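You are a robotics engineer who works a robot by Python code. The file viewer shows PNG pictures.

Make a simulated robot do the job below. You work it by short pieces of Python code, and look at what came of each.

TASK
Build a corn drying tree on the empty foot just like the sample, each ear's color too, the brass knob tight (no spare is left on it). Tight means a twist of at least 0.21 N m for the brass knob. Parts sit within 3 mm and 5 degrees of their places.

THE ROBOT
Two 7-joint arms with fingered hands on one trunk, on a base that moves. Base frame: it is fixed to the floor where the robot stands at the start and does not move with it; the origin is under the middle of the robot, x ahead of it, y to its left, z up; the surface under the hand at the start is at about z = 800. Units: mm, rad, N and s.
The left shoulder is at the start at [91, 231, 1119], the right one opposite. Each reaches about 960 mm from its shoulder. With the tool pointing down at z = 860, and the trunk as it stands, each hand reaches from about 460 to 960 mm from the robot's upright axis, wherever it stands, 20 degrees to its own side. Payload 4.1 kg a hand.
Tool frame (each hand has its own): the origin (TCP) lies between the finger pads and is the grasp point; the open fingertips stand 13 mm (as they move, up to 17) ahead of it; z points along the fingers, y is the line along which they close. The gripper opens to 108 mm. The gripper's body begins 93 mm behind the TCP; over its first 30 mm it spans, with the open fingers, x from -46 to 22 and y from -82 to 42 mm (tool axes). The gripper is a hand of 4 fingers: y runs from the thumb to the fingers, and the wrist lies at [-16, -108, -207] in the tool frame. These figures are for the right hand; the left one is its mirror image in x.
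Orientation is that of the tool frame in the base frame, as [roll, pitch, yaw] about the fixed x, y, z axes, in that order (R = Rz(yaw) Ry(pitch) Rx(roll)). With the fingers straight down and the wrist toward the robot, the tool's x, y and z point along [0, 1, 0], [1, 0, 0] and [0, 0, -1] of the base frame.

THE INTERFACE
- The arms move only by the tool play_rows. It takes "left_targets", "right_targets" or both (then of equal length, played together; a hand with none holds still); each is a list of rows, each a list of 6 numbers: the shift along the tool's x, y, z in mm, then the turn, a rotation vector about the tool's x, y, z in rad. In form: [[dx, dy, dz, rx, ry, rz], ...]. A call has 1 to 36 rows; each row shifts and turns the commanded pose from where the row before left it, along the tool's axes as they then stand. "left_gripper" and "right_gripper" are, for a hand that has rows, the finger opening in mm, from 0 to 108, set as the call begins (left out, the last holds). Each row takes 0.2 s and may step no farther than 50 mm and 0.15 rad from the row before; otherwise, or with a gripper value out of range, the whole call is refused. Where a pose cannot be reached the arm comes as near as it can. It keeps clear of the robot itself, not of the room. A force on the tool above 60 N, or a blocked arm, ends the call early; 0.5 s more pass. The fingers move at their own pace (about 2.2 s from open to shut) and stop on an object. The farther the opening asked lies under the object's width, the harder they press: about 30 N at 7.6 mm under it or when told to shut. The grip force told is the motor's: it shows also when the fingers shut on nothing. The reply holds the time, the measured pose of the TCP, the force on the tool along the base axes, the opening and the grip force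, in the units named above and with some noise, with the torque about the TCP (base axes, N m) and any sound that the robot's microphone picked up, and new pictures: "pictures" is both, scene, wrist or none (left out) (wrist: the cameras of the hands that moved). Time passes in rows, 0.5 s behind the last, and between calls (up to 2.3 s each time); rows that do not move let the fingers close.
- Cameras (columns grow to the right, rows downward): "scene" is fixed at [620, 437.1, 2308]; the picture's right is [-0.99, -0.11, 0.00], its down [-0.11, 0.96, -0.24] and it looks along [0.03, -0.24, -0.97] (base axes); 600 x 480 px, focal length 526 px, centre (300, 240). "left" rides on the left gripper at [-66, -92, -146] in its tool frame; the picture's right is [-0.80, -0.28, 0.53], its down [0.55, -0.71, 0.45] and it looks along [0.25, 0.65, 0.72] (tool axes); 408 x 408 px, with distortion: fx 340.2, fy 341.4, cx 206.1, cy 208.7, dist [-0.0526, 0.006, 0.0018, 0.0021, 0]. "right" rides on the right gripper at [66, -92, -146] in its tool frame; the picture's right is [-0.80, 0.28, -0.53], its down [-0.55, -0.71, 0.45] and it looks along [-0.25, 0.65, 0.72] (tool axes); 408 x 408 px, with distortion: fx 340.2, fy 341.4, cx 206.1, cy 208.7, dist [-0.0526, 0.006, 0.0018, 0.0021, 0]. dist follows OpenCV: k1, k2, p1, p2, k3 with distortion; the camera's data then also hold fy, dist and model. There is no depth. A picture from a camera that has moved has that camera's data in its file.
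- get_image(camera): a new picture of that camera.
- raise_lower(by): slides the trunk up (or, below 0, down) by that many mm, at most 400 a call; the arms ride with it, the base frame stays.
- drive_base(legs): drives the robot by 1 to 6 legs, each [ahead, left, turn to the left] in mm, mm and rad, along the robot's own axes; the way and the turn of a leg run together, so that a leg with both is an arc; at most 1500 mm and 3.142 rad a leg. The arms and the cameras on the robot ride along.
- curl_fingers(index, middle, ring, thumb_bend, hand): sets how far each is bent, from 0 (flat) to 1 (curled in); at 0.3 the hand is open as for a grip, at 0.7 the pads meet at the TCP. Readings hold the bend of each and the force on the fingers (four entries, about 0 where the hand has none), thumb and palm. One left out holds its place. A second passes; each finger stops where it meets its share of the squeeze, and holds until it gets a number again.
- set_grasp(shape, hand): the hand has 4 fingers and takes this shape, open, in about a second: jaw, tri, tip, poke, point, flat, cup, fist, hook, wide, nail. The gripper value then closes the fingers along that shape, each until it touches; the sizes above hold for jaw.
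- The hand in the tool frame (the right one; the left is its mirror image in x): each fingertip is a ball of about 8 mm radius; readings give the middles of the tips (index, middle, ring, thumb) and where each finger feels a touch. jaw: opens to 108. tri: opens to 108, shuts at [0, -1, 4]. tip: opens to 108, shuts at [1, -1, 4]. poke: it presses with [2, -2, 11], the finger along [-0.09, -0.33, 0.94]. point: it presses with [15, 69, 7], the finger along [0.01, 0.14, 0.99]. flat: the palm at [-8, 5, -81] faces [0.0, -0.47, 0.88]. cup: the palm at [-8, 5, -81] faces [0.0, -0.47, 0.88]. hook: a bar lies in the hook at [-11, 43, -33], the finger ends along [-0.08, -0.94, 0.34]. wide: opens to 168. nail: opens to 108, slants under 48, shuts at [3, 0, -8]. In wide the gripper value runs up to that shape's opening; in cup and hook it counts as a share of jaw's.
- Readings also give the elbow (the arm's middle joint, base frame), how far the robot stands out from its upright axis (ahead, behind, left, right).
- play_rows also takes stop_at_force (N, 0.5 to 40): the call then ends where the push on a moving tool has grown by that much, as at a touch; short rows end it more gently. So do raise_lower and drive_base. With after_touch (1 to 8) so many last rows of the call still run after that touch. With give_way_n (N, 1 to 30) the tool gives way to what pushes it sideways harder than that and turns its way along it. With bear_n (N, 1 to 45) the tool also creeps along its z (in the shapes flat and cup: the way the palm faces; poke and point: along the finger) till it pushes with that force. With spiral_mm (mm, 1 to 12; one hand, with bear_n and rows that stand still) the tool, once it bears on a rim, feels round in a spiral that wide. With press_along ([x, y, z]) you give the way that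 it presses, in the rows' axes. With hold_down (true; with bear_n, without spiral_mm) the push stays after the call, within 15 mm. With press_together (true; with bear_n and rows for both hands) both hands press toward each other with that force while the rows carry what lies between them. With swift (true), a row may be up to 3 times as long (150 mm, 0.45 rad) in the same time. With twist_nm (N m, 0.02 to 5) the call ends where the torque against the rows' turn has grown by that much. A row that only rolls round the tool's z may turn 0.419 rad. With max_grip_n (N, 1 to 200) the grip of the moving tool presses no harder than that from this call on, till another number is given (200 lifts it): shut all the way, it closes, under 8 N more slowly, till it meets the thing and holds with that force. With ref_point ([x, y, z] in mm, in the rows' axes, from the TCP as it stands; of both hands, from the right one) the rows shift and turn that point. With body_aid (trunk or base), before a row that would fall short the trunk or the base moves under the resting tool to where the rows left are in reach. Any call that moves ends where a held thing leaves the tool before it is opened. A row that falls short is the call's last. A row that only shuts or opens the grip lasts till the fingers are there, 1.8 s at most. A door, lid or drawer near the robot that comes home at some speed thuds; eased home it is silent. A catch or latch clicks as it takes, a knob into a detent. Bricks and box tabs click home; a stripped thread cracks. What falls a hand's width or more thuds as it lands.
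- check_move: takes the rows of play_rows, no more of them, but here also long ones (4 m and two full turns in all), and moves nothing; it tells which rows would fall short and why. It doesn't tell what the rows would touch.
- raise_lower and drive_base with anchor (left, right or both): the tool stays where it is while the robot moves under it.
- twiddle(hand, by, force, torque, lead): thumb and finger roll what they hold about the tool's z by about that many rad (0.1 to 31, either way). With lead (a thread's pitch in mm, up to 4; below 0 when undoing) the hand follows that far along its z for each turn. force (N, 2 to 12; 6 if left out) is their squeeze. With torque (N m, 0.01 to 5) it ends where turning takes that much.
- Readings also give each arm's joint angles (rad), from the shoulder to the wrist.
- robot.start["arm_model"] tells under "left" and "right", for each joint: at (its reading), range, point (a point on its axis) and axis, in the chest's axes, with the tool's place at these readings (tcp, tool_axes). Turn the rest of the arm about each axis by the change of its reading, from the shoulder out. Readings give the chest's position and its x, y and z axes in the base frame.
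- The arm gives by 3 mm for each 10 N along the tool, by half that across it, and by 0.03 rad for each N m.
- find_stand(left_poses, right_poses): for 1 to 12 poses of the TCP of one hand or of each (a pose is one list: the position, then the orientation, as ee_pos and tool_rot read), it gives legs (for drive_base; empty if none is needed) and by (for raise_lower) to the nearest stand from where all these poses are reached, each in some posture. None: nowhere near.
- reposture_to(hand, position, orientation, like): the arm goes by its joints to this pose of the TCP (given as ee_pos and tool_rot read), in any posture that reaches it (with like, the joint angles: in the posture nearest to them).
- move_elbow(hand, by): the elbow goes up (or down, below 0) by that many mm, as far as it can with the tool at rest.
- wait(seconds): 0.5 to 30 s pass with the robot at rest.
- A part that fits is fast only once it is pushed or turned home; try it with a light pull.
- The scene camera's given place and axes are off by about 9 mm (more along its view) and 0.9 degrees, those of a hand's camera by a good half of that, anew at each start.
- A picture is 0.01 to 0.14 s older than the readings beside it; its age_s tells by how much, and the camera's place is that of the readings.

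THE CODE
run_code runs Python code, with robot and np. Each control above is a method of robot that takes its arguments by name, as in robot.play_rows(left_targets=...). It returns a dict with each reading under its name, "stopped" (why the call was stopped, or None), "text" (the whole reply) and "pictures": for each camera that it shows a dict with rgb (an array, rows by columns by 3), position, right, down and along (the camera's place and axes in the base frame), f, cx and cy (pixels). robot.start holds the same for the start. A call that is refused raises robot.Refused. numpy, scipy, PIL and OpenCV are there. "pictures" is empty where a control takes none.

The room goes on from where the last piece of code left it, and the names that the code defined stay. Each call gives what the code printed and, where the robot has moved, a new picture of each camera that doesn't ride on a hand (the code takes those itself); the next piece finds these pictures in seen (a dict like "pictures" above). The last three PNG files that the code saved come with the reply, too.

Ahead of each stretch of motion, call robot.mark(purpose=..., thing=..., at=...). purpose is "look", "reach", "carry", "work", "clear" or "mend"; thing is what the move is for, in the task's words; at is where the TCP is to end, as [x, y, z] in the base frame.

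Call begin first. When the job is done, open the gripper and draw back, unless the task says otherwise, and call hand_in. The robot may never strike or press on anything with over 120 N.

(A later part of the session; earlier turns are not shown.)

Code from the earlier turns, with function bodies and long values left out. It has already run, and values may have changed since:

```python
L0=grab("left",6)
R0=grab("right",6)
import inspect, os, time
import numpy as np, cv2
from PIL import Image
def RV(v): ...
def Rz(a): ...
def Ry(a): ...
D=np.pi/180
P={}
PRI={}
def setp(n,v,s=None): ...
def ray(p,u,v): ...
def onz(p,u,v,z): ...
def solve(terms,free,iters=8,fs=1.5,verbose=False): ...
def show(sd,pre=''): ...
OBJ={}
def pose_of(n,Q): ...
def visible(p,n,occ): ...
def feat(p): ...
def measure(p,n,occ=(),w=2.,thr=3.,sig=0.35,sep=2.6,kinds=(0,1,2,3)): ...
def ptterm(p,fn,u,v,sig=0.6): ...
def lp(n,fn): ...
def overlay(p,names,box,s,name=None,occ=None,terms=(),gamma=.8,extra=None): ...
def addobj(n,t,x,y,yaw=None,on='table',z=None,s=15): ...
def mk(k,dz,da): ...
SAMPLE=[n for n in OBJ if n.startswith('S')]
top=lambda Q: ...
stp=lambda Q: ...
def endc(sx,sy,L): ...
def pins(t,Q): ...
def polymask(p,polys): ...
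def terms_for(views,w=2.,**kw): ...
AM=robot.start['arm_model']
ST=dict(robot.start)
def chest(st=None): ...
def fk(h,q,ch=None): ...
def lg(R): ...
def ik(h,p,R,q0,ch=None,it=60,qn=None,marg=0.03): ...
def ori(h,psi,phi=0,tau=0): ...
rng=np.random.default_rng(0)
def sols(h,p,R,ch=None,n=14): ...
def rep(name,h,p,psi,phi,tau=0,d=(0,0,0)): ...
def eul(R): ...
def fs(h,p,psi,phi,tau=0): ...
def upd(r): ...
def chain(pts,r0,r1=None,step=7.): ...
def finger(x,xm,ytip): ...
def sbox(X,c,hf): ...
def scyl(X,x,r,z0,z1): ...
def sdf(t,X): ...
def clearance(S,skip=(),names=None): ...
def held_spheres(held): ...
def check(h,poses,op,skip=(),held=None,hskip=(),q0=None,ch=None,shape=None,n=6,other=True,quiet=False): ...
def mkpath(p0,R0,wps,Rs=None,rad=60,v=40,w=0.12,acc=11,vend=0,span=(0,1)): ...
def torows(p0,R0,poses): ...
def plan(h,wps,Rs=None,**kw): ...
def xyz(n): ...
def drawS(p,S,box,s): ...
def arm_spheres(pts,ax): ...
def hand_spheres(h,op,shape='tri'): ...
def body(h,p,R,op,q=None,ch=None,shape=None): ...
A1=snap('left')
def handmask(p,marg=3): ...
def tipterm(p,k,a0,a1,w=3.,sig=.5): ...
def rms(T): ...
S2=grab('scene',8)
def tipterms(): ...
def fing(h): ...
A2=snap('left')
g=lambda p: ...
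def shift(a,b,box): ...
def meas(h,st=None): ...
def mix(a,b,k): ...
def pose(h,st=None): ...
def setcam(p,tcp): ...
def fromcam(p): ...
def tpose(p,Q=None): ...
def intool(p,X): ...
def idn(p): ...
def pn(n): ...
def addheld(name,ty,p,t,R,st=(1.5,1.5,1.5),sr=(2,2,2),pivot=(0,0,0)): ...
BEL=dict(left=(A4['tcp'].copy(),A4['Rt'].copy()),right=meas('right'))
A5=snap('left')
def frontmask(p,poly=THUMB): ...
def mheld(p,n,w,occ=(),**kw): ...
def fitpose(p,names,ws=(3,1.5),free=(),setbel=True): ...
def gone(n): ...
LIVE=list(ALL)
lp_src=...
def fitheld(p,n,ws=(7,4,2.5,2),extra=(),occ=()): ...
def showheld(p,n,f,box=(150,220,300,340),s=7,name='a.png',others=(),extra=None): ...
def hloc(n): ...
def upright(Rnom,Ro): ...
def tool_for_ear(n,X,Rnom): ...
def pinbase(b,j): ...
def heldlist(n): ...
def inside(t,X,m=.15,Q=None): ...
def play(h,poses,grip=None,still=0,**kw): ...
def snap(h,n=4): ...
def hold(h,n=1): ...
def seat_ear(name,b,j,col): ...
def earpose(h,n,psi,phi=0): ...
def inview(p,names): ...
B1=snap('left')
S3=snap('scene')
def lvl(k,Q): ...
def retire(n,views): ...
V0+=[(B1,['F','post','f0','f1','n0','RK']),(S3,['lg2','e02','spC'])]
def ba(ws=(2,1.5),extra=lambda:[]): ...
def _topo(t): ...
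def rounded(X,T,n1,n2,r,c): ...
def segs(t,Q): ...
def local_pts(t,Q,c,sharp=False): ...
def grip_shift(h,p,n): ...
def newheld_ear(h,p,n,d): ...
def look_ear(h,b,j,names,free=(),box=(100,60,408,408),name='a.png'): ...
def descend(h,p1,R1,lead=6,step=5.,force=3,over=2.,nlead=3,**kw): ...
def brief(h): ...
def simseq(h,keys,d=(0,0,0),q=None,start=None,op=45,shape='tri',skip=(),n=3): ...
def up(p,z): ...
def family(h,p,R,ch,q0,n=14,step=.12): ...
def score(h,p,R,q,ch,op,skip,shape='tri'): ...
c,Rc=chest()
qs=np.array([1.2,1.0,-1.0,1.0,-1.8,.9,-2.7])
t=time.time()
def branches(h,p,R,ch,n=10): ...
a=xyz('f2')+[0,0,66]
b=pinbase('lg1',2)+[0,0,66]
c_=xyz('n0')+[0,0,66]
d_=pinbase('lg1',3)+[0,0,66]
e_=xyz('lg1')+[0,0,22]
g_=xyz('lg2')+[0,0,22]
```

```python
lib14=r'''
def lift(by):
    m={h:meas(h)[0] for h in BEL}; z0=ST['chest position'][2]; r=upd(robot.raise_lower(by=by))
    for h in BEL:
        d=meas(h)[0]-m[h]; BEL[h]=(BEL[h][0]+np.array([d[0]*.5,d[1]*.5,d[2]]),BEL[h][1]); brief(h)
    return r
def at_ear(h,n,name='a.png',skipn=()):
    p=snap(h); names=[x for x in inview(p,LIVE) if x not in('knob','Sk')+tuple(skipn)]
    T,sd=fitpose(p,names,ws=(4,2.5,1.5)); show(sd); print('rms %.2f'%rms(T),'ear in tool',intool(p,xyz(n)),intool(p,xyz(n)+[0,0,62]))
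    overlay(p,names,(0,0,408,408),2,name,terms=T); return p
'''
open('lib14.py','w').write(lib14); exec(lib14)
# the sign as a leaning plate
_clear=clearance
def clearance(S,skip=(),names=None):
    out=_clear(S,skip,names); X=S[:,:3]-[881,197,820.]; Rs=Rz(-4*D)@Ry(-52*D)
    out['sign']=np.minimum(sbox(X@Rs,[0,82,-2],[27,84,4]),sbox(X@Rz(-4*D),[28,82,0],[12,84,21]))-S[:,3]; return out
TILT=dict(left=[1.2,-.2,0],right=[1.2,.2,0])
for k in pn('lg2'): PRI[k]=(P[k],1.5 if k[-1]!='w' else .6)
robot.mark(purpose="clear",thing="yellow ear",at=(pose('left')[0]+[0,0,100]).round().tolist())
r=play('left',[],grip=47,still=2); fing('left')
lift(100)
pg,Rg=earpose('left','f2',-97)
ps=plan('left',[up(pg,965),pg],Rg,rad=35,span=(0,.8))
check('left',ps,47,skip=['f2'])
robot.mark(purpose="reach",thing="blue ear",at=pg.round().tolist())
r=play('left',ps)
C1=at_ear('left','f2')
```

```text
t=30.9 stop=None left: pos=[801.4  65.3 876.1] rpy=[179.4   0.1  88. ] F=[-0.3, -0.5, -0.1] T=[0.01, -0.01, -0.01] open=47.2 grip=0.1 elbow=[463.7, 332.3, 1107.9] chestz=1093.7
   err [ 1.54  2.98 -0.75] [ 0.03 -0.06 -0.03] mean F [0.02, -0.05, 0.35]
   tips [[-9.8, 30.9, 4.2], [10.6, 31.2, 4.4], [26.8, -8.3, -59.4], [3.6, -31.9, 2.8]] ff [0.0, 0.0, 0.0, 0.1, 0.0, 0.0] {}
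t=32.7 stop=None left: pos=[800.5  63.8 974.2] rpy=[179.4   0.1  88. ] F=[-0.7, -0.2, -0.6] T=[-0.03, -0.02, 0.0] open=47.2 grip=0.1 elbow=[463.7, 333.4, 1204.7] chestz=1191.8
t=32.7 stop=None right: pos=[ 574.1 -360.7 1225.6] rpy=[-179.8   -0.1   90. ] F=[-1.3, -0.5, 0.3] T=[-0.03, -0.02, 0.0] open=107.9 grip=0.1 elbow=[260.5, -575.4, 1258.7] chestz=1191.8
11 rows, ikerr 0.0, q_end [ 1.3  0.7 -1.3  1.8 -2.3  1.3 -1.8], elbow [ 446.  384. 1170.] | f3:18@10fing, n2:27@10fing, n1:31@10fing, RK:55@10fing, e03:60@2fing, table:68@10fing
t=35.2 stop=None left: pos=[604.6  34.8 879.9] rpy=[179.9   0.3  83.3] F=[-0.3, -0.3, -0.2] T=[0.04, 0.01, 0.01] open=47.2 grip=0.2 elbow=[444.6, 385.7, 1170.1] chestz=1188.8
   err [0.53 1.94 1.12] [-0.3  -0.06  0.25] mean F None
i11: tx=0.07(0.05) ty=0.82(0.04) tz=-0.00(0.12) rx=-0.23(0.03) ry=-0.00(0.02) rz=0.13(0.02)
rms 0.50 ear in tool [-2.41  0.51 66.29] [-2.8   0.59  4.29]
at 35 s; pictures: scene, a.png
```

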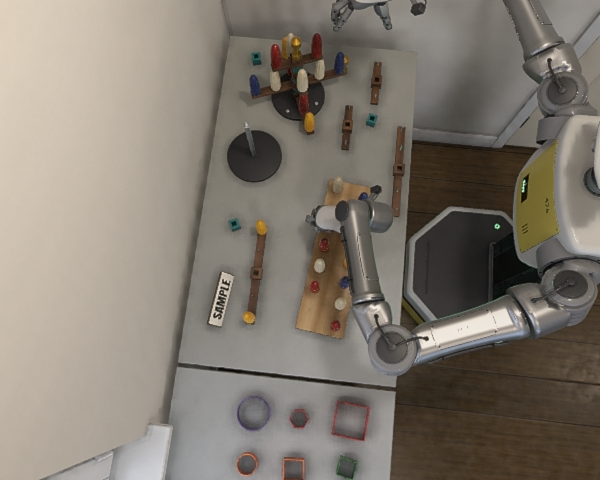

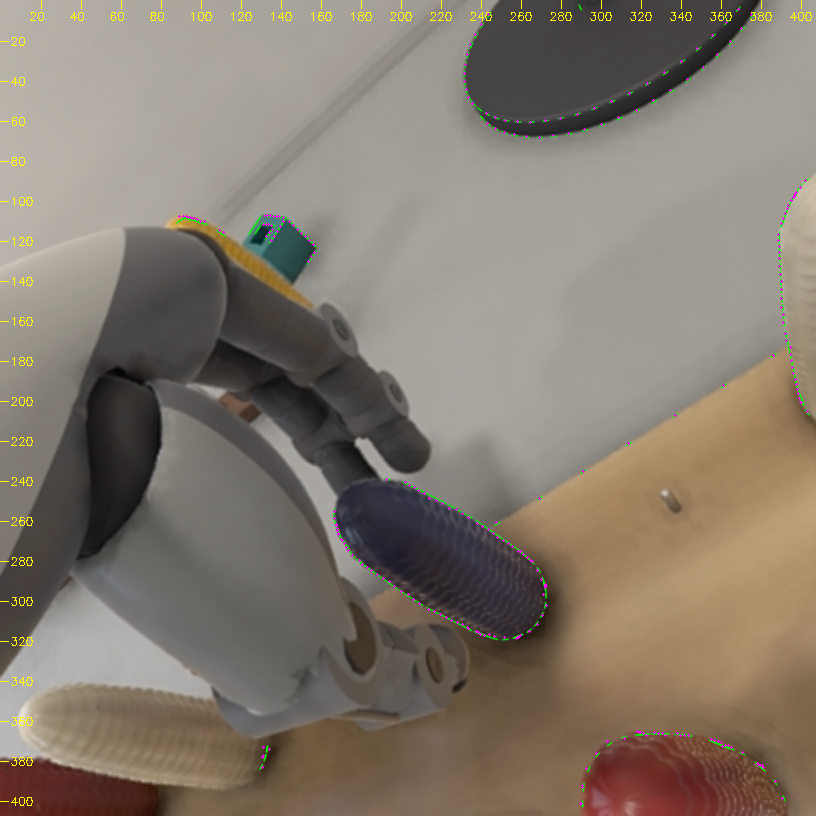

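```python
lib15=r'''
def wpts(n,Q,o):
    t,R=pose_of(n,Q); a,b,k=local_pts(OBJ[n]['t'],Q,R.T@(o-t))
    if OBJ[n].get('dr'):
        v=a-np.c_[np.zeros((len(a),2)),np.clip(a[:,2],15,80)]; a=a+Q[n+'.dr']*v/np.linalg.norm(v,axis=1)[:,None]
    return a@R.T+t,b@R.T,k
def newheld_ear(h,p,n,d):
    tt,Rt=tpose(p); t=Rt.T@(xyz(n)-tt)-d; Ro=Rt.T; pv=t+Ro@[0,0,62]; sx=-1 if h=='left' else 1
    dR=RV(np.array([1.2,sx*.2,0])*D); Ro=dR@Ro; pv=pv+[sx*.7,0,0]; m='h'+h[0]
    addheld(m,'ear',p,pv-Ro@[0,0,62],Ro,st=(.7,.7,.3),sr=(3,3,1),pivot=(0,0,62)); gone(n); OBJ[m]['dr']=True; OBJ[m]['col']=OBJ[n]['col']; setp(m+'.dr',0,.4); return m
def take_ear(h,p,e,b,j,Rnom,via,rad,span=(.2,.95),hover=43,go=True):
    BEL[h]=tpose(p); d=grip_shift(h,p,e); n=newheld_ear(h,p,e,d); p0,Rc=pose(h); pc=p0+Rc@d
    p1,R1=tool_for_ear(n,pinbase(b,j)+[0,0,hover],Rnom)
    ps=mkpath(pc,Rc,via(pc,p1)+[p1],R1,rad=rad,span=span,acc=9)
    q,w,me=check(h,ps[1:],22,held=heldlist(n),hskip=['RK'])
    if not go or w[0][1][0]<4 or me>1: LIVE.append(e); print('NOT MOVED'); return None
    col=OBJ[n]['col']
    robot.mark(purpose="reach",thing=col+" ear",at=pc.round().tolist())
    play(h,[(pc,Rc)],grip=0,still=4,max_grip_n=12)
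    robot.mark(purpose="carry",thing=col+" ear",at=(p1-[0,0,hover]).round().tolist())
    play(h,hold(h,1)+ps); fing(h); return n
'''
open('lib15.py','w').write(lib15); exec(lib15)
for k in pn('lg1'): PRI[k]=(P[k],1.5 if k[-1]!='w' else .6)
n=take_ear('left',C1,'f2','lg1',3,ori('left',-115),lambda a,b:[up(a,1000),np.array([500,-100,1000.]),up(b,960)+[10,30,0]],[40,60,40])
if n: C2=look_ear('left','lg1',3,['lg1','spB','sh1','sh2'],free=pn('lg1'),box=(100,0,408,408))
```

```text
17 rows, ikerr 0.0, q_end [ 1.6 -0.1 -1.3  1.6 -2.3  1.5 -1.6], elbow [ 440.   68. 1189.] | held/lg1:11@16, f3:28@0fing, held/table:31@0, held/n0:31@6, held/f3:33@0, n2:38@0fing
t=36.7 stop=None left: pos=[604.4  33.6 879.1] rpy=[179.9   0.4  83.3] F=[0.3, 0.2, -0.4] T=[0.01, -0.04, 0.0] open=22.1 grip=0.0 elbow=[444.6, 385.7, 1170.1] chestz=1188.7
   err [0.34 0.72 0.05] [-0.04 -0.01 -0.01] mean F [0.17, -0.06, 0.2]
t=41.1 stop=None left: pos=[ 408.7 -298.   919.4] rpy=[179.    0.   64.9] F=[0.2, 0.4, 0.1] T=[-0.01, -0.02, 0.0] open=16.6 grip=8.0 elbow=[435.7, 63.3, 1216.6] chestz=1187.7
   err [-0.06  1.19  0.06] [ 0.26  0.18 -0.14] mean F None
   tips [[-9.1, 15.2, 3.5], [10.5, 8.9, 3.4], [26.7, -4.0, -71.5], [1.2, -21.0, 3.1]] ff [6.5, 2.9, 0.1, 0.0, 7.6, 0.1] {'left_touch': [[-7.4, 9.7, 5.3], [6.5, 4.9, 6.5], None, [-1.1, -14.8, 2.8]]}
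i12: tx=-0.04(0.32) ty=1.92(0.29) tz=-1.94(0.40) rx=0.28(0.09) ry=0.08(0.11) rz=0.01(0.07)
lg1: x=409.23(0.39) y=-170.46(0.23) yaw=89.77(0.17)
in hand [-3.32 -2.4  66.74] tilt [0.58 1.18 0.  ] rms 0.61 0.49 87 | ear bottom - pin base [-2.75  0.82 40.7 ] tilt [-0.91 -1.04]
at 41 s; pictures: scene, a.png
```

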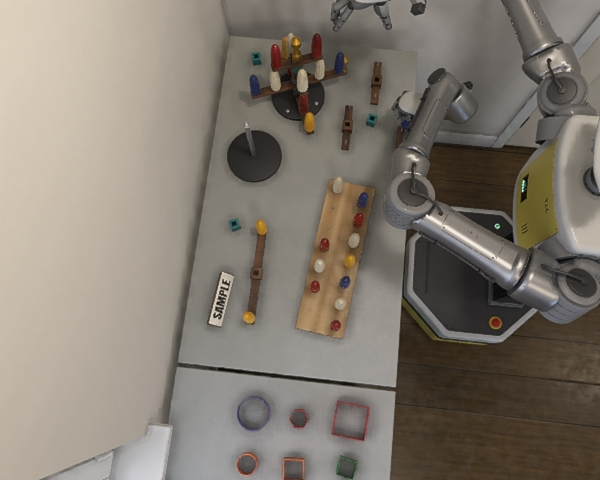

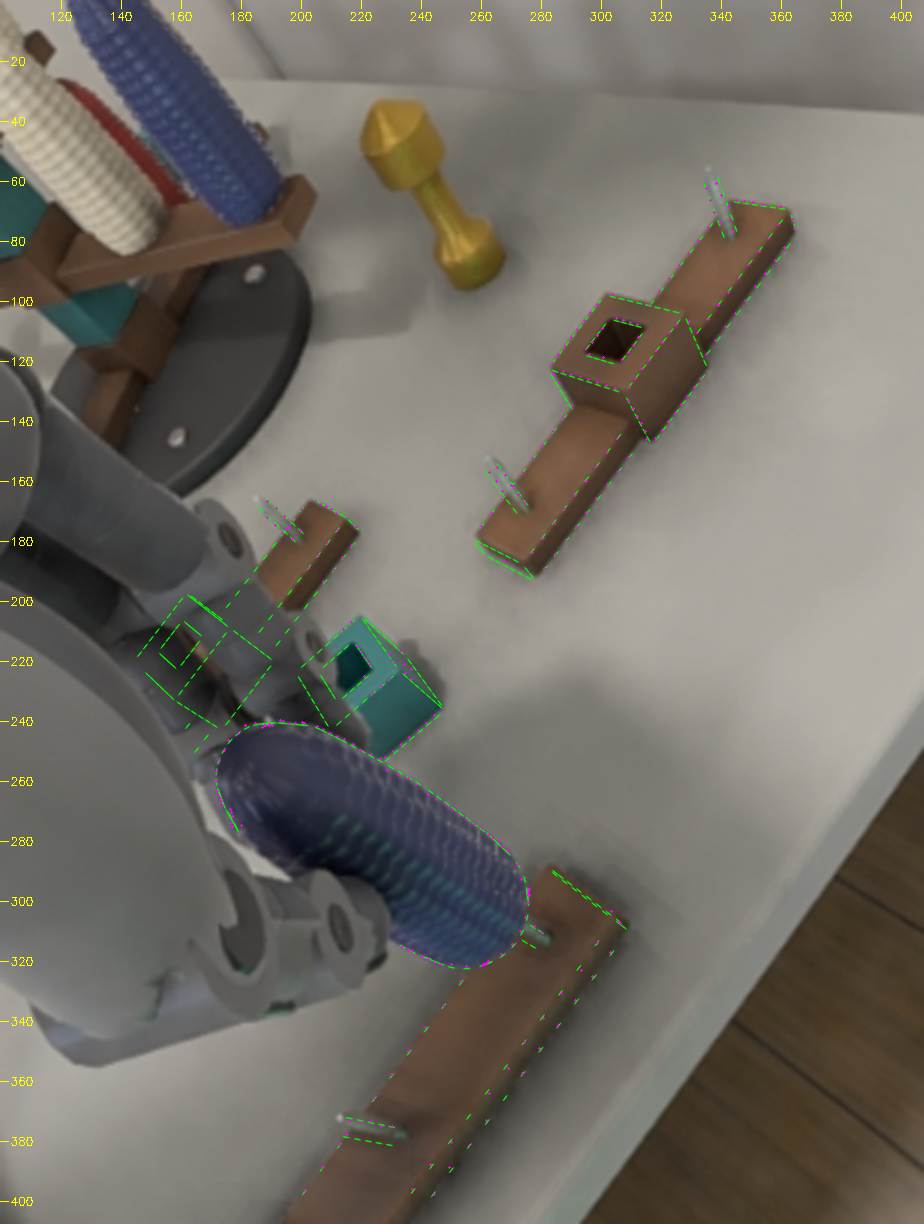

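```python
print(onz(C2,258,86,798.3)); o,d=ray(C2,228,36); Xb=onz(C2,258,86,798.3); s=np.linalg.lstsq(d[:2,None],Xb[:2]-o[:2],rcond=None)[0]; print(o+d*s)
NK=8
for k in [k for k in P if k.startswith('knob.')]: del P[k]
addobj('knob','knob',603,-495,s=5)
for i,(z,r) in enumerate([(0,11),(14,12),(24,4.5),(50,4.5),(54,12),(68,13),(78,5),(82,.5)]): setp('knob.z%d'%i,z,5 if i else .01); setp('knob.r%d'%i,r,2)
S4=snap('scene',8); polymask(S4,[[(380,50),(500,50),(500,230),(380,230)],[(320,0),(440,0),(440,35),(320,35)]])
Image.fromarray(np.hstack([overlay(C2,['knob'],(205,20,290,110),9,None),overlay(S4,['knob','Sk'],(280,25,361,106),10,None)])).save('a.png')
```

```text
[ 609.09 -497.76  798.3 ]
[ 608.62 -498.59  875.35]
at 41 s; pictures: a.png
```

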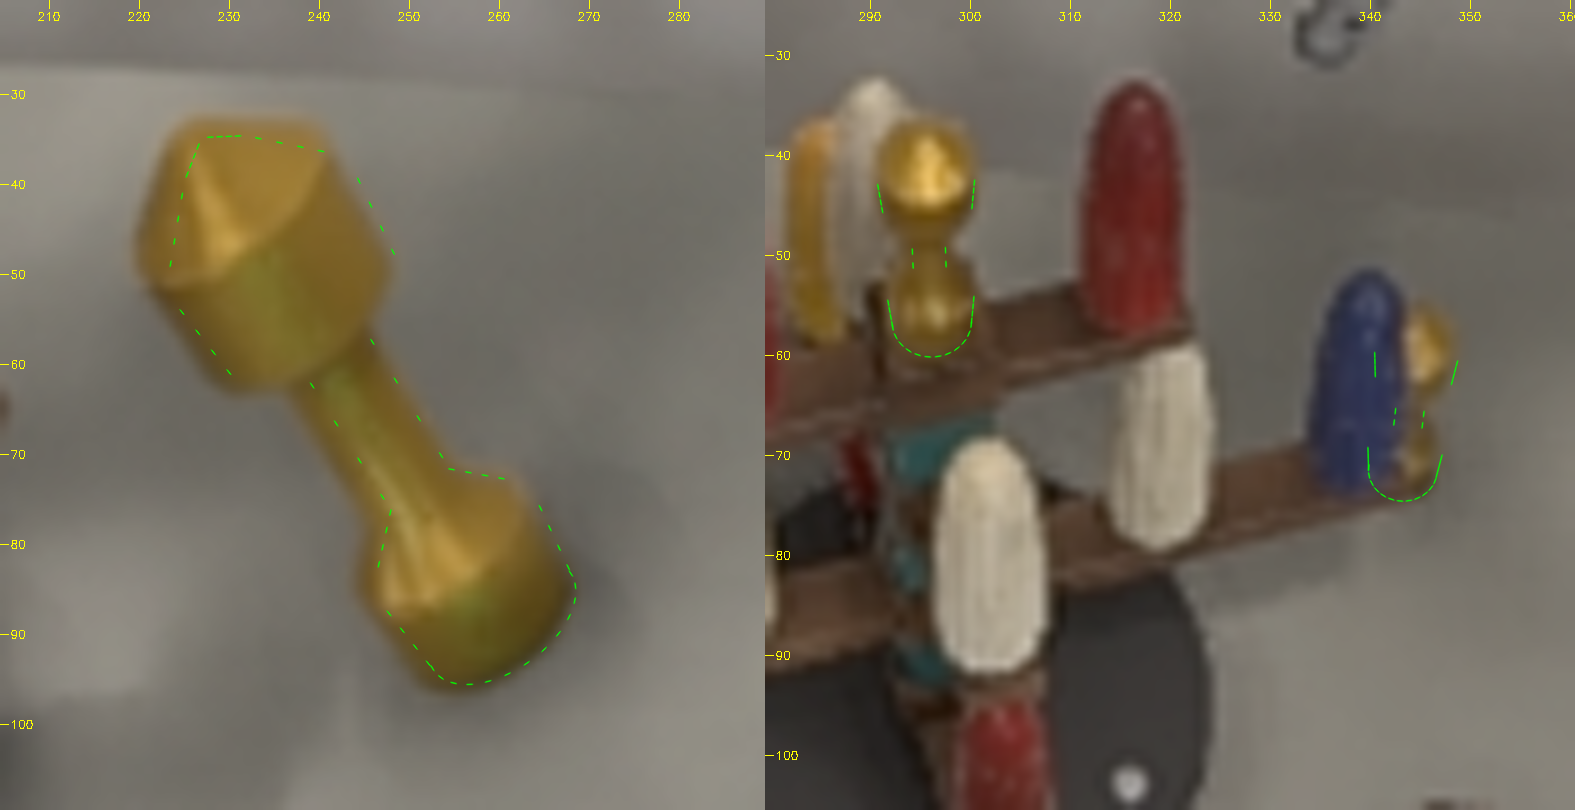

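```python
_keep=local_pts
exec(lp_src.replace("else [0])","else range(len(zz)-1))").replace("def local_pts","def _lp0")); local_pts=_keep
P['knob.x'],P['knob.y']=606,-496; P['knob.z3']=48;P['knob.z4']=50;P['knob.r4']=13.5;P['knob.r5']=13.5; PRI['knob.z4']=(51,2);PRI['knob.z3']=(49,2)
for k in pn('lg1'): PRI[k]=(P[k],5)
polymask(S2,[[(327,20),(327,50),(335,56),(350,42),(378,55),(420,48),(420,0),(340,0)],[(282,295),(300,286),(335,290),(355,270),(380,290),(420,400),(330,345),(285,318)]])
V0=[(p,n) for p,n in V0 if p is not S3]
V0+=[(C2,['lg1','spB','sh1','sh2','knob','SF','Sb1','Sb0','Ss0','Se13','Se11']),(C1,['F','f2','f0','n1','spC','RK']),(S4,['knob','Sk','spA','F','post']+SAMPLE)]
C1['occ']=C1['occ']+['f2']; P['C']=0; del P['C']
for n in list(PRI):
    a,b=n.split('.',1)
    if a in(C1['id'],C2['id']): PRI[n]=(0,1. if b[0]=='t' else .25)
def ba(ws=(2,1.5),extra=lambda:[]):
    for w in ws:
        T=terms_for(V0,w)+tipterms()+[tipterm(A2,0,-20,130),tipterm(A2,3,-70,20),tipterm(B1,0,-20,90),tipterm(B1,3,-70,20)]+extra(); sd=solve(T,[k for k in P if not k.startswith('ear.')],iters=3); print(w,rms(T))
    return T,sd
T,sd=ba((3,2,1.5))
for pre in('left.','right.','tab','i1','F','SF','knob','sh','spA','spB','lg1','bar'): show(sd,pre)
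f,_=fitheld(C2,'hl'); print(hloc('hl')[0],P['hl.dr'],xyz('hl')-pinbase('lg1',3))
overlay(C2,V0[-3][1],(100,0,408,408),3,'a.png',terms=T);
```

```text
3 0.616532874042699
2 0.4252109354018545
1.5 0.3854633907460479
left: tx=1.62(0.54) ty=1.47(0.54) tz=-3.27(0.80) rx=-0.23(0.08) ry=0.03(0.08) rz=0.21(0.08)
right: tx=-3.14(1.08) ty=-1.82(1.06) tz=4.07(1.10) rx=-0.06(0.17) ry=0.15(0.17) rz=-0.08(0.18)
tab: z=798.93(0.67)
i1: tx=-0.24(0.34) ty=-0.11(0.33) tz=0.45(0.34) rx=-0.02(0.08) ry=0.01(0.08) rz=0.02(0.08)
i11: tx=0.18(0.34) ty=0.42(0.33) tz=0.43(0.36) rx=-0.10(0.08) ry=-0.00(0.08) rz=0.13(0.08)
i12: tx=-0.19(0.46) ty=2.01(0.47) tz=-0.92(0.45) rx=0.14(0.08) ry=0.10(0.09) rz=-0.15(0.08)
F: x=852.84(0.60) y=-178.29(0.38) yaw=22.82(1.02) z=-0.09(0.09)
SF: x=739.64(0.60) y=-395.17(0.40) yaw=21.53(0.04) dz=7.74(0.25) z=0.02(0.09) d1=-0.01(0.10) d2=0.25(0.13) d3=-0.02(0.17)
knob: x=604.84(0.65) y=-495.30(0.47) z0=-0.00(0.01) r0=12.28(0.20) z1=14.71(0.65) r1=12.31(0.25) z2=23.71(1.01) r2=6.73(0.39) z3=49.20(0.76) r3=6.30(0.38) z4=55.37(0.45) r4=12.74(0.23) z5=73.54(0.47) r5=12.83(0.23) z6=81.71(0.49) r6=4.93(0.53) z7=84.47(1.39) r7=0.78(1.93)
sh1: x=497.17(0.60) y=-461.81(0.47) yaw=89.36(0.13)
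sh2: x=576.22(0.57) y=-300.09(0.41) yaw=89.63(0.13)
spA: x=886.02(0.98) y=-507.29(0.62) yaw=14.16(2.80)
spB: x=502.59(0.58) y=-326.85(0.44) yaw=-15.93(0.63)
lg1: x=409.40(0.56) y=-172.21(0.46) yaw=89.60(0.10)
bar: hw=16.03(0.06) hh=27.95(0.11) ho=7.27(0.10) aw=11.78(0.06) at=11.71(0.11) Ll=145.49(0.11) Ls=73.53(0.10) p1=67.81(0.05) p2=129.55(0.07) pr=2.05(0.05) ph=30.00(1.00) ps=57.77(0.05)
[-3.12 -2.56 66.51] 0.11664686777074221 [-2.78  2.66 41.39]
at 41 s; pictures: a.png
```

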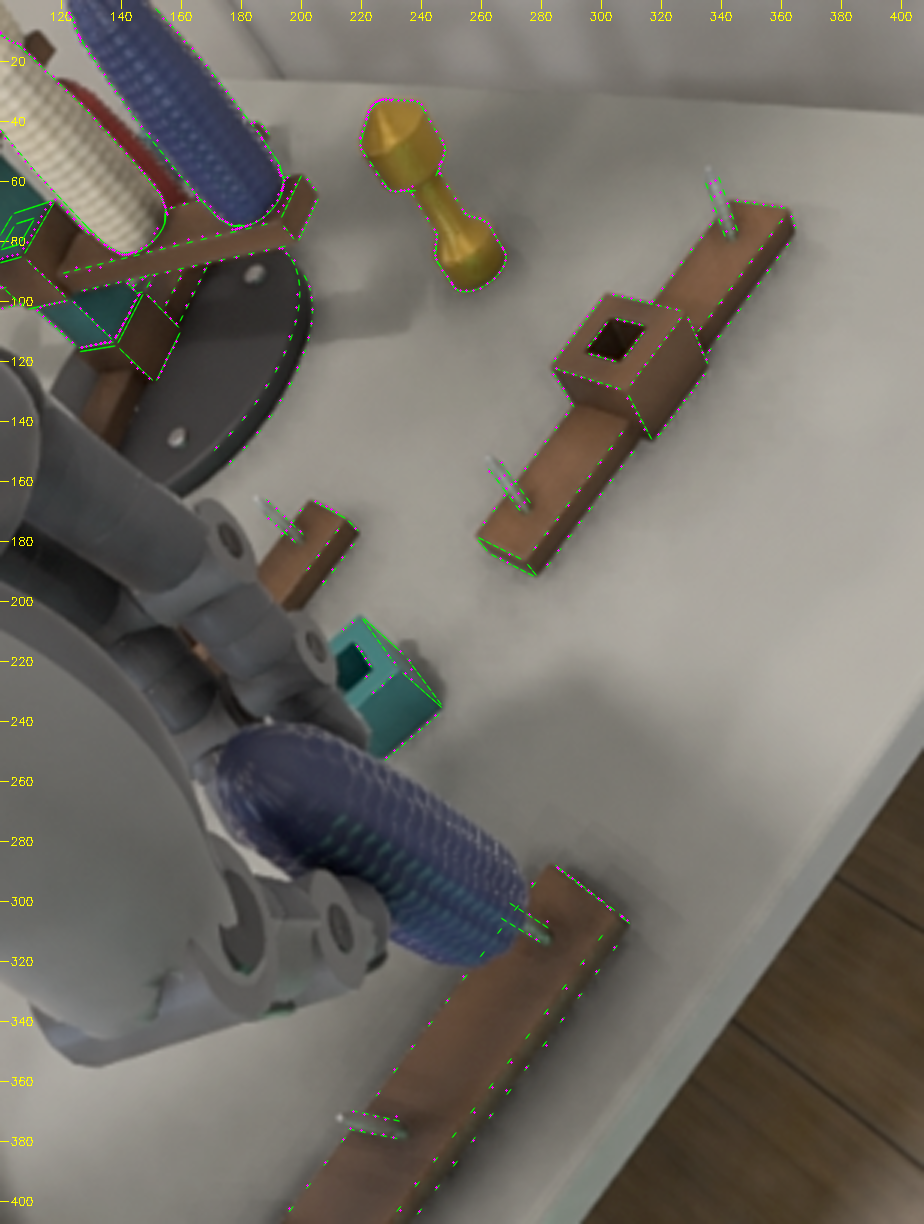

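```python
C2['occ']=LIVE+['hl']
Image.fromarray(np.hstack([overlay(C2,['lg1'],(255,275,320,340),12,None,gamma=.7),overlay(C2,['lg1'],(195,343,260,408),12,None,gamma=.7)])).save('a.png')
for u,v,z in[(281,312.5,810.6),(233,377.5,810.6),(213.5,372.3,840.6),(284,287.5,810.6),(310,307,800)]: print(onz(C2,u,v,z))
print(pinbase('lg1',3),pinbase('lg1',1))
overlay(S2,['lg1'],(380,115,420,225),9,'b.png');
```

```text
[ 408.34 -300.89  810.6 ]
[ 408.51 -239.14  810.6 ]
[ 408.35 -240.2   840.6 ]
[ 418.54 -317.68  810.6 ]
[ 396.87 -317.73  800.  ]
[ 408.49 -301.75  810.63] [ 408.93 -240.02  810.63]
at 41 s; pictures: a.png, b.png
```

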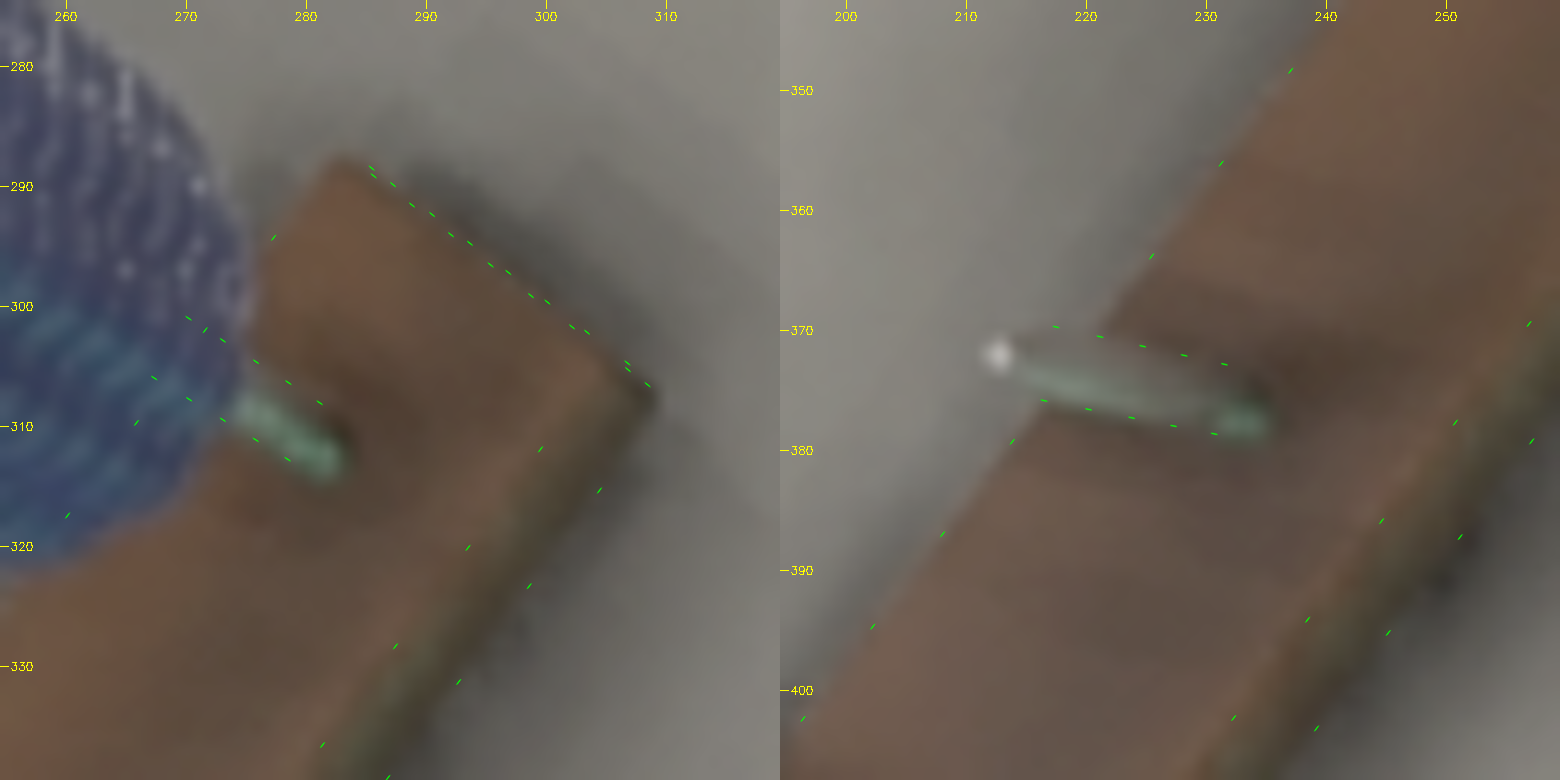

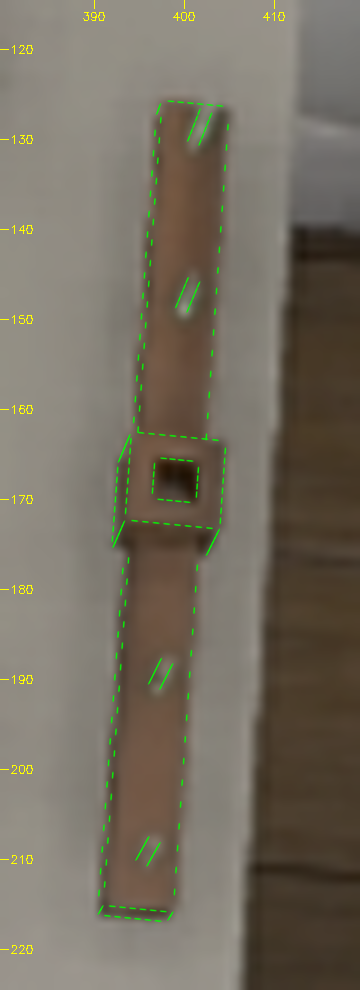

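```python
_measure=measure
def measure(p,n,occ=(),**kw):
    if OBJ[n]['t'] in('long','short'): kw.setdefault('kinds',(0,4))
    return _measure(p,n,occ,**kw)
BEL['left']=tpose(C2)
m=retire('lg1',V0)
for k in pn('lg1'): PRI[k]=(P[k],1.5 if k[-1]!='w' else .6)
p1,R1_=tool_for_ear('hl',pinbase('lg1',3),pose('left')[1])
r=descend('left',p1,R1_)
C3=look_ear('left','lg1',3,['lg1','spB','sh1','sh2','knob'],free=pn('lg1'),box=(100,0,408,408))
```

```text
t=44.0 stop=stopped in row 11 (left hand): the force on the tool changed left: pos=[ 410.7 -300.5  879. ] rpy=[178.7  -0.3  64.8] F=[-0.2, 0.6, 0.7] T=[0.02, -0.01, 0.02] open=15.3 grip=10.2 elbow=[432.0, 53.0, 1190.8] chestz=1187.5
   err [ 0.01 -0.83  3.8 ] [ 0.06 -0.07  0.05] mean F None
   above seat by 1.0
i14: tx=0.29(0.24) ty=0.02(0.23) tz=-0.26(0.36) rx=0.02(0.07) ry=-0.03(0.08) rz=0.03(0.06)
lg1: x=409.02(0.38) y=-172.04(0.28) yaw=89.57(0.18)
in hand [-4.21 -3.51 66.54] tilt [ 1.94 -0.84  0.  ] rms 0.81 0.32 82 | ear bottom - pin base [-0.8  -1.25  0.85] tilt [0.82 0.21]
at 44 s; pictures: scene, a.png
```

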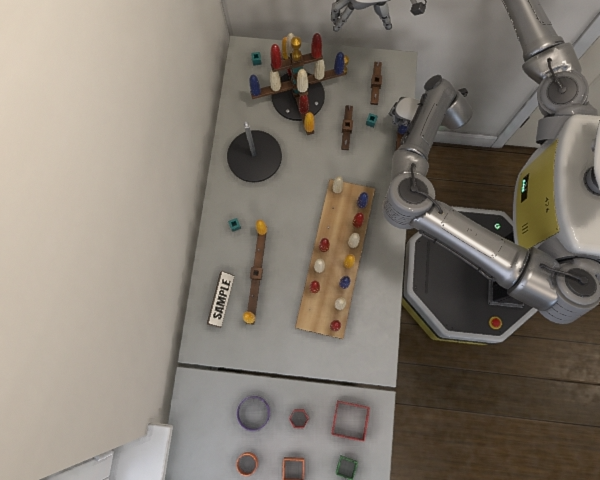

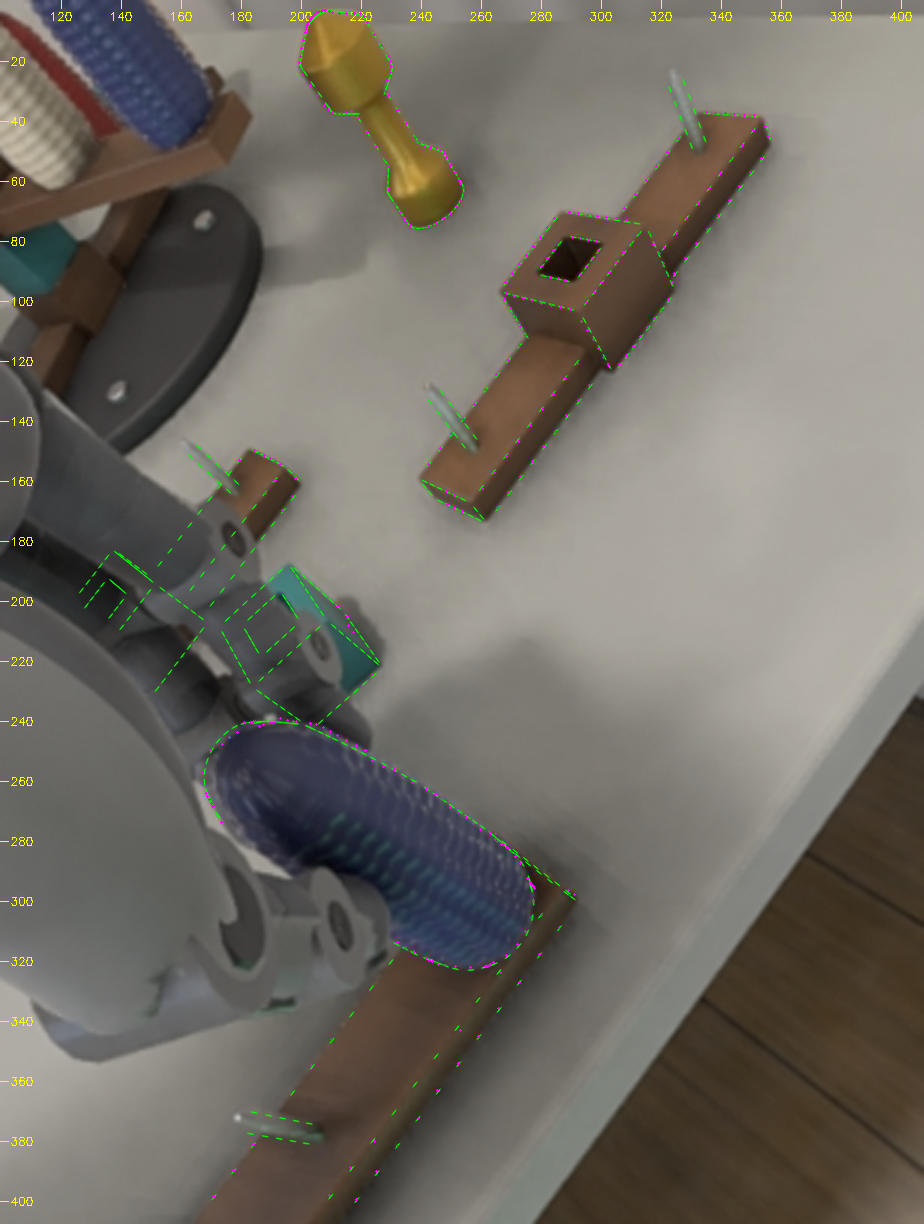

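```python
def release_to_ear(h,seated,e,psi,via,rad,span=(.15,.85),phi=0,op=47,go=True):
    pg,Rg=earpose(h,e,psi,phi); p0,R0=pose(h)
    ps=plan(h,via(p0,pg)+[pg],Rg,rad=rad,span=span)
    q,w,me=check(h,ps,op,skip=[e,seated]); 
    c=[min(v.min() for k,v in clearance(body(h,p,R,op)[0],names=[seated,e]).items() if k in(seated,e)) if min(np.linalg.norm(p-xyz(x)) for x in(seated,e))<150 else 99 for p,R in ps]; print('   own ears',np.round(c).astype(int).tolist())
    if not go or w[0][1][0]<4 or me>1 or min(c)<1: print('NOT MOVED'); return None
    robot.mark(purpose="clear",thing=OBJ[seated]['col']+" ear",at=via(p0,pg)[0].round().tolist())
    play(h,[],grip=op,still=1)
    robot.mark(purpose="reach",thing=OBJ[e]['col']+" ear",at=pg.round().tolist())
    play(h,ps); return at_ear(h,e)
seat_ear('e13','lg1',3,'blue')
C4=release_to_ear('left','e13','n0',-97,lambda a,b:[up(a,955),up(b,957)],[35,35])
```

```text
14 rows, ikerr 0.0, q_end [ 1.5  0.5 -1.5  1.9 -2.3  1.4 -1.4], elbow [ 473.  286. 1205.] | f0:17@13fing, n1:18@13fing, lg1:41@0fing, RK:54@13fing, spB:63@0fing, table:68@13fing
   own ears [9, 11, 24, 48, 99, 99, 99, 99, 99, 43, 23, 13, 11, 10]
t=45.6 stop=None left: pos=[ 410.7 -300.7  878.6] rpy=[178.7  -0.3  64.8] F=[-0.2, -0.3, 0.3] T=[-0.01, 0.02, 0.0] open=46.7 grip=0.0 elbow=[432.0, 53.0, 1190.8] chestz=1187.5
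   err [-0.02 -0.49  0.49] [ 0.04 -0.02  0.03] mean F [0.13, 0.16, 0.65]
t=48.8 stop=None left: pos=[513.1 -49.9 881. ] rpy=[179.7   0.   83. ] F=[0.2, -0.5, -0.8] T=[-0.01, 0.0, -0.01] open=47.1 grip=0.1 elbow=[471.2, 279.1, 1226.4] chestz=1186.5
   err [-0.07  0.14  1.92] [-0.03 -0.26  0.02] mean F None
i15: tx=1.01(0.10) ty=0.47(0.05) tz=0.15(0.14) rx=0.02(0.04) ry=-0.13(0.03) rz=-0.15(0.02)
rms 0.50 ear in tool [-1.75 -0.17 67.06] [-1.74  0.11  5.06]
at 49 s; pictures: scene, a.png
```

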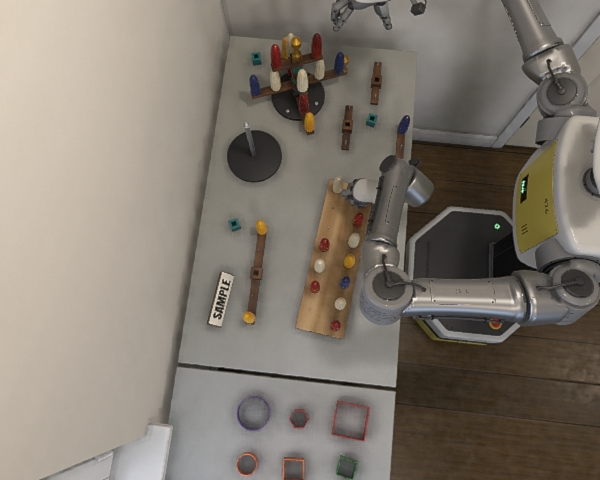

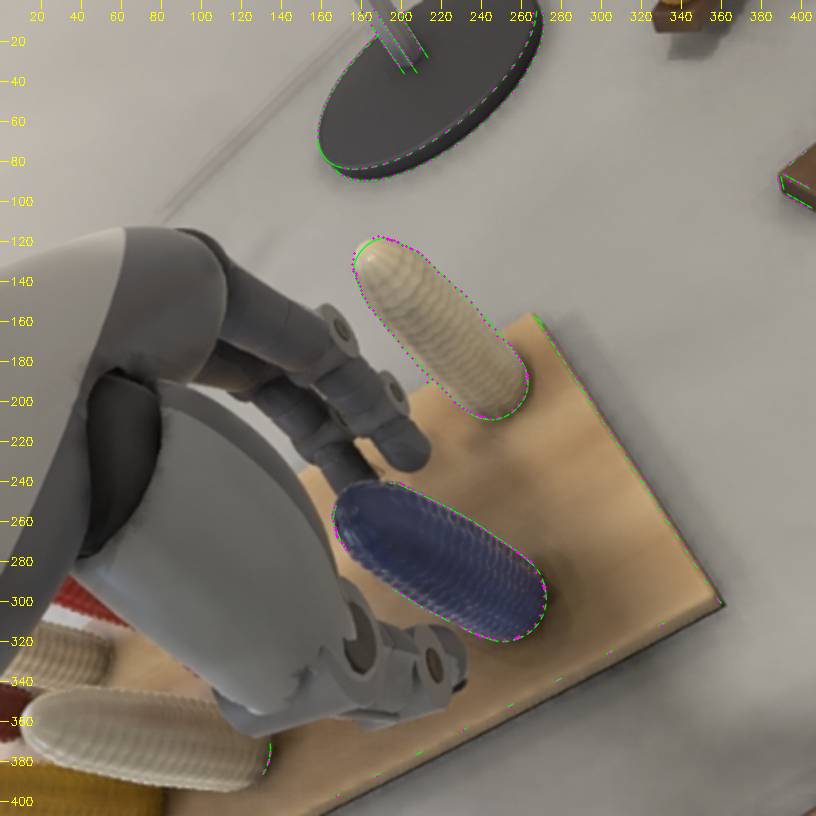

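```python
P['ear.h']=95.5; PRI['ear.h']=(95.5,1); P['ear.r10']=5.2; P['ear.r9']=8.0; P['ear.r8']=10.8
EV=[(C4,['f0','n0']),(C1,['f2','f0']),(B1,['f0','f1']),(A1,['f5','f6']),(A2,['f5']),(A5,['f5']),(C2,['Se13','Se11']),(R0,['Se30','Se20','Se02','Se13','Se11','Se12']),(L0,['f1','f2','f3','f4','f5','n1','n2','n3','n4'])]
for w in(2.5,2):
    T=terms_for(EV,w); sd=solve(T,pn('ear'),iters=4)
show(sd); print(rms(T))
def take_ear(h,p,e,b,j,Rnom,via,rad,span=(.2,.95),hover=43,go=True):
    BEL[h]=tpose(p); d=grip_shift(h,p,e); n=newheld_ear(h,p,e,d); p0,Rc=pose(h); pc=p0+Rc@d
    p1,R1=tool_for_ear(n,pinbase(b,j)+[0,0,hover],Rnom)
    ps=mkpath(pc,Rc,via(pc,p1)+[p1],R1,rad=rad,span=span,acc=9)
    q,w,me=check(h,ps[1:],22,held=heldlist(n),hskip=['RK'])
    if not go or w[0][1][0]<4 or me>1: LIVE.append(e); print('NOT MOVED'); return None
    col=OBJ[n]['col']
    robot.mark(purpose="reach",thing=col+" ear",at=pc.round().tolist())
    play(h,[(pc,Rc)],grip=0,still=6,max_grip_n=12)
    if ST[h+'_grasp_force']<5: play(h,[],still=2)
    robot.mark(purpose="carry",thing=col+" ear",at=(p1-[0,0,hover]).round().tolist())
    play(h,ps); fing(h); return n
n=take_ear('left',C4,'n0','lg1',2,ori('left',-97),lambda a,b:[up(a,935),up(b,935)+[20,0,0]],[30,20])
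if n: C5=look_ear('left','lg1',2,['lg1','RK','f0','n1'],free=pn('lg1'),box=(0,0,408,408))
```

```text
ear: h=95.08(0.13) r0=10.39(0.18) r1=12.76(0.04) r2=14.42(0.03) r3=14.97(0.03) r4=14.58(0.04) r5=14.49(0.04) r6=13.23(0.04) r7=12.28(0.04) r8=10.73(0.04) r9=7.99(0.07) r10=5.35(0.11) r11=1.83(0.88)
0.39694231815931225
7 rows, ikerr 0.0, q_end [ 1.7  0.4 -1.5  2.2 -2.2  1.6 -1.1], elbow [ 474.  242. 1252.] | held/lg1:11@6, n1:29@0fing, f0:30@0fing, held/table:32@0, held/n1:33@0, held/f0:56@0
t=51.7 stop=None left: pos=[512.  -49.9 880.1] rpy=[179.7   0.   83. ] F=[0.3, 0.6, 2.4] T=[0.05, 0.01, 0.0] open=19.9 grip=8.0 elbow=[472.0, 274.8, 1227.7] chestz=1186.5
   err [-1.15  0.14 -0.04] [-0.   -0.    0.18] mean F [0.27, 0.23, 0.79]
t=53.8 stop=None left: pos=[409.1 -41.  920.7] rpy=[178.5  -0.5  83.1] F=[0.0, 0.1, 0.5] T=[0.04, 0.02, 0.02] open=20.0 grip=8.3 elbow=[473.1, 236.6, 1250.7] chestz=1193.0
   err [-0.14 -0.79  0.02] [ 0.3  -0.1   0.08] mean F None
   tips [[-9.0, 18.2, 3.7], [10.4, 13.8, 3.8], [26.6, -4.0, -71.7], [1.0, -19.5, 2.3]] ff [4.3, 3.4, 0.1, 0.0, 6.7, 0.0] {'left_touch': [[-7.6, 11.6, 3.9], [5.0, 8.7, 6.1], None, [-0.5, -12.9, 3.5]]}
i16: tx=1.30(0.47) ty=0.00(0.36) tz=-0.02(0.29) rx=0.26(0.09) ry=0.12(0.11) rz=-0.33(0.11)
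lg1: x=409.11(0.41) y=-171.12(0.33) yaw=89.27(0.13)
in hand [-3.72  0.41 67.13] tilt [ 0.11 -0.87  0.  ] rms 0.45 0.39 85 | ear bottom - pin base [ 1.55 -2.89 42.7 ] tilt [-1.18  0.46]
at 54 s; pictures: scene, a.png
```

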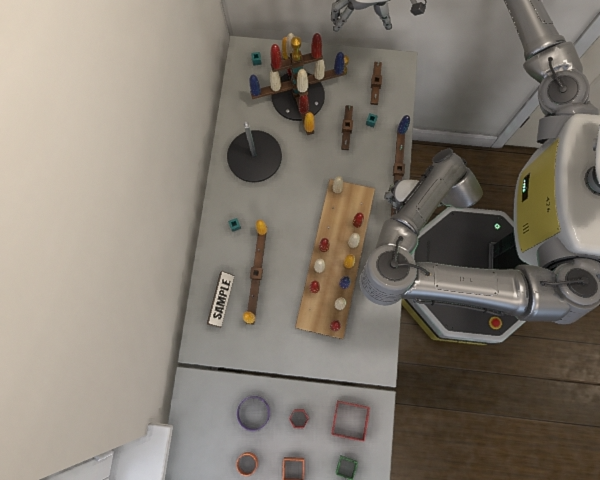

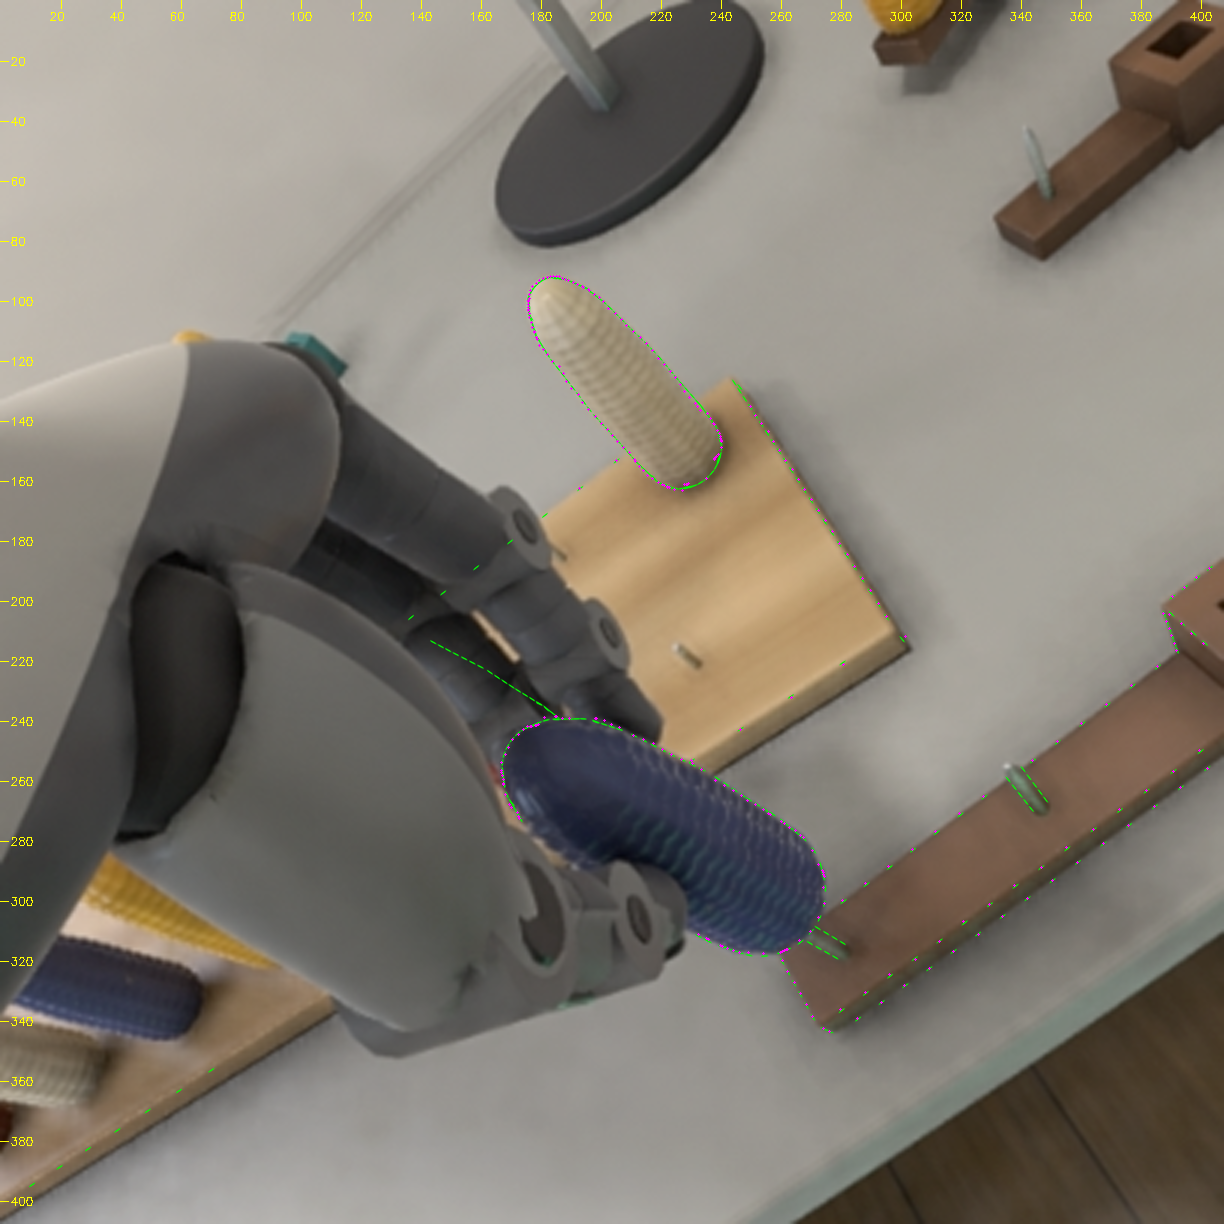

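```python
p1,R1_=tool_for_ear('hl',pinbase('lg1',2),pose('left')[1])
r=descend('left',p1,R1_)
C6=look_ear('left','lg1',2,['lg1','RK','f0','F','sh2'],free=pn('lg1'),box=(100,0,408,408))
```

```text
t=56.8 stop=stopped in row 11 (left hand): the force on the tool changed left: pos=[409.9 -40.1 878.8] rpy=[179.9  -0.7  83.3] F=[-0.5, -0.3, 0.5] T=[0.04, -0.02, -0.03] open=19.2 grip=10.5 elbow=[473.5, 237.6, 1220.3] chestz=1193.0
   err [-0.68 -1.27  2.99] [-0.13 -0.02  0.64] mean F None
   above seat by 0.8
i17: tx=-0.15(0.26) ty=0.32(0.20) tz=-0.60(0.19) rx=-0.25(0.05) ry=0.09(0.03) rz=0.13(0.06)
lg1: x=409.24(0.19) y=-171.26(0.20) yaw=89.34(0.09)
in hand [-3.76  0.17 67.15] tilt [ 0.28 -0.76  0.  ] rms 0.52 0.46 86 | ear bottom - pin base [-0.86 -0.65  0.12] tilt [0.23 0.14]
at 57 s; pictures: scene, a.png
```

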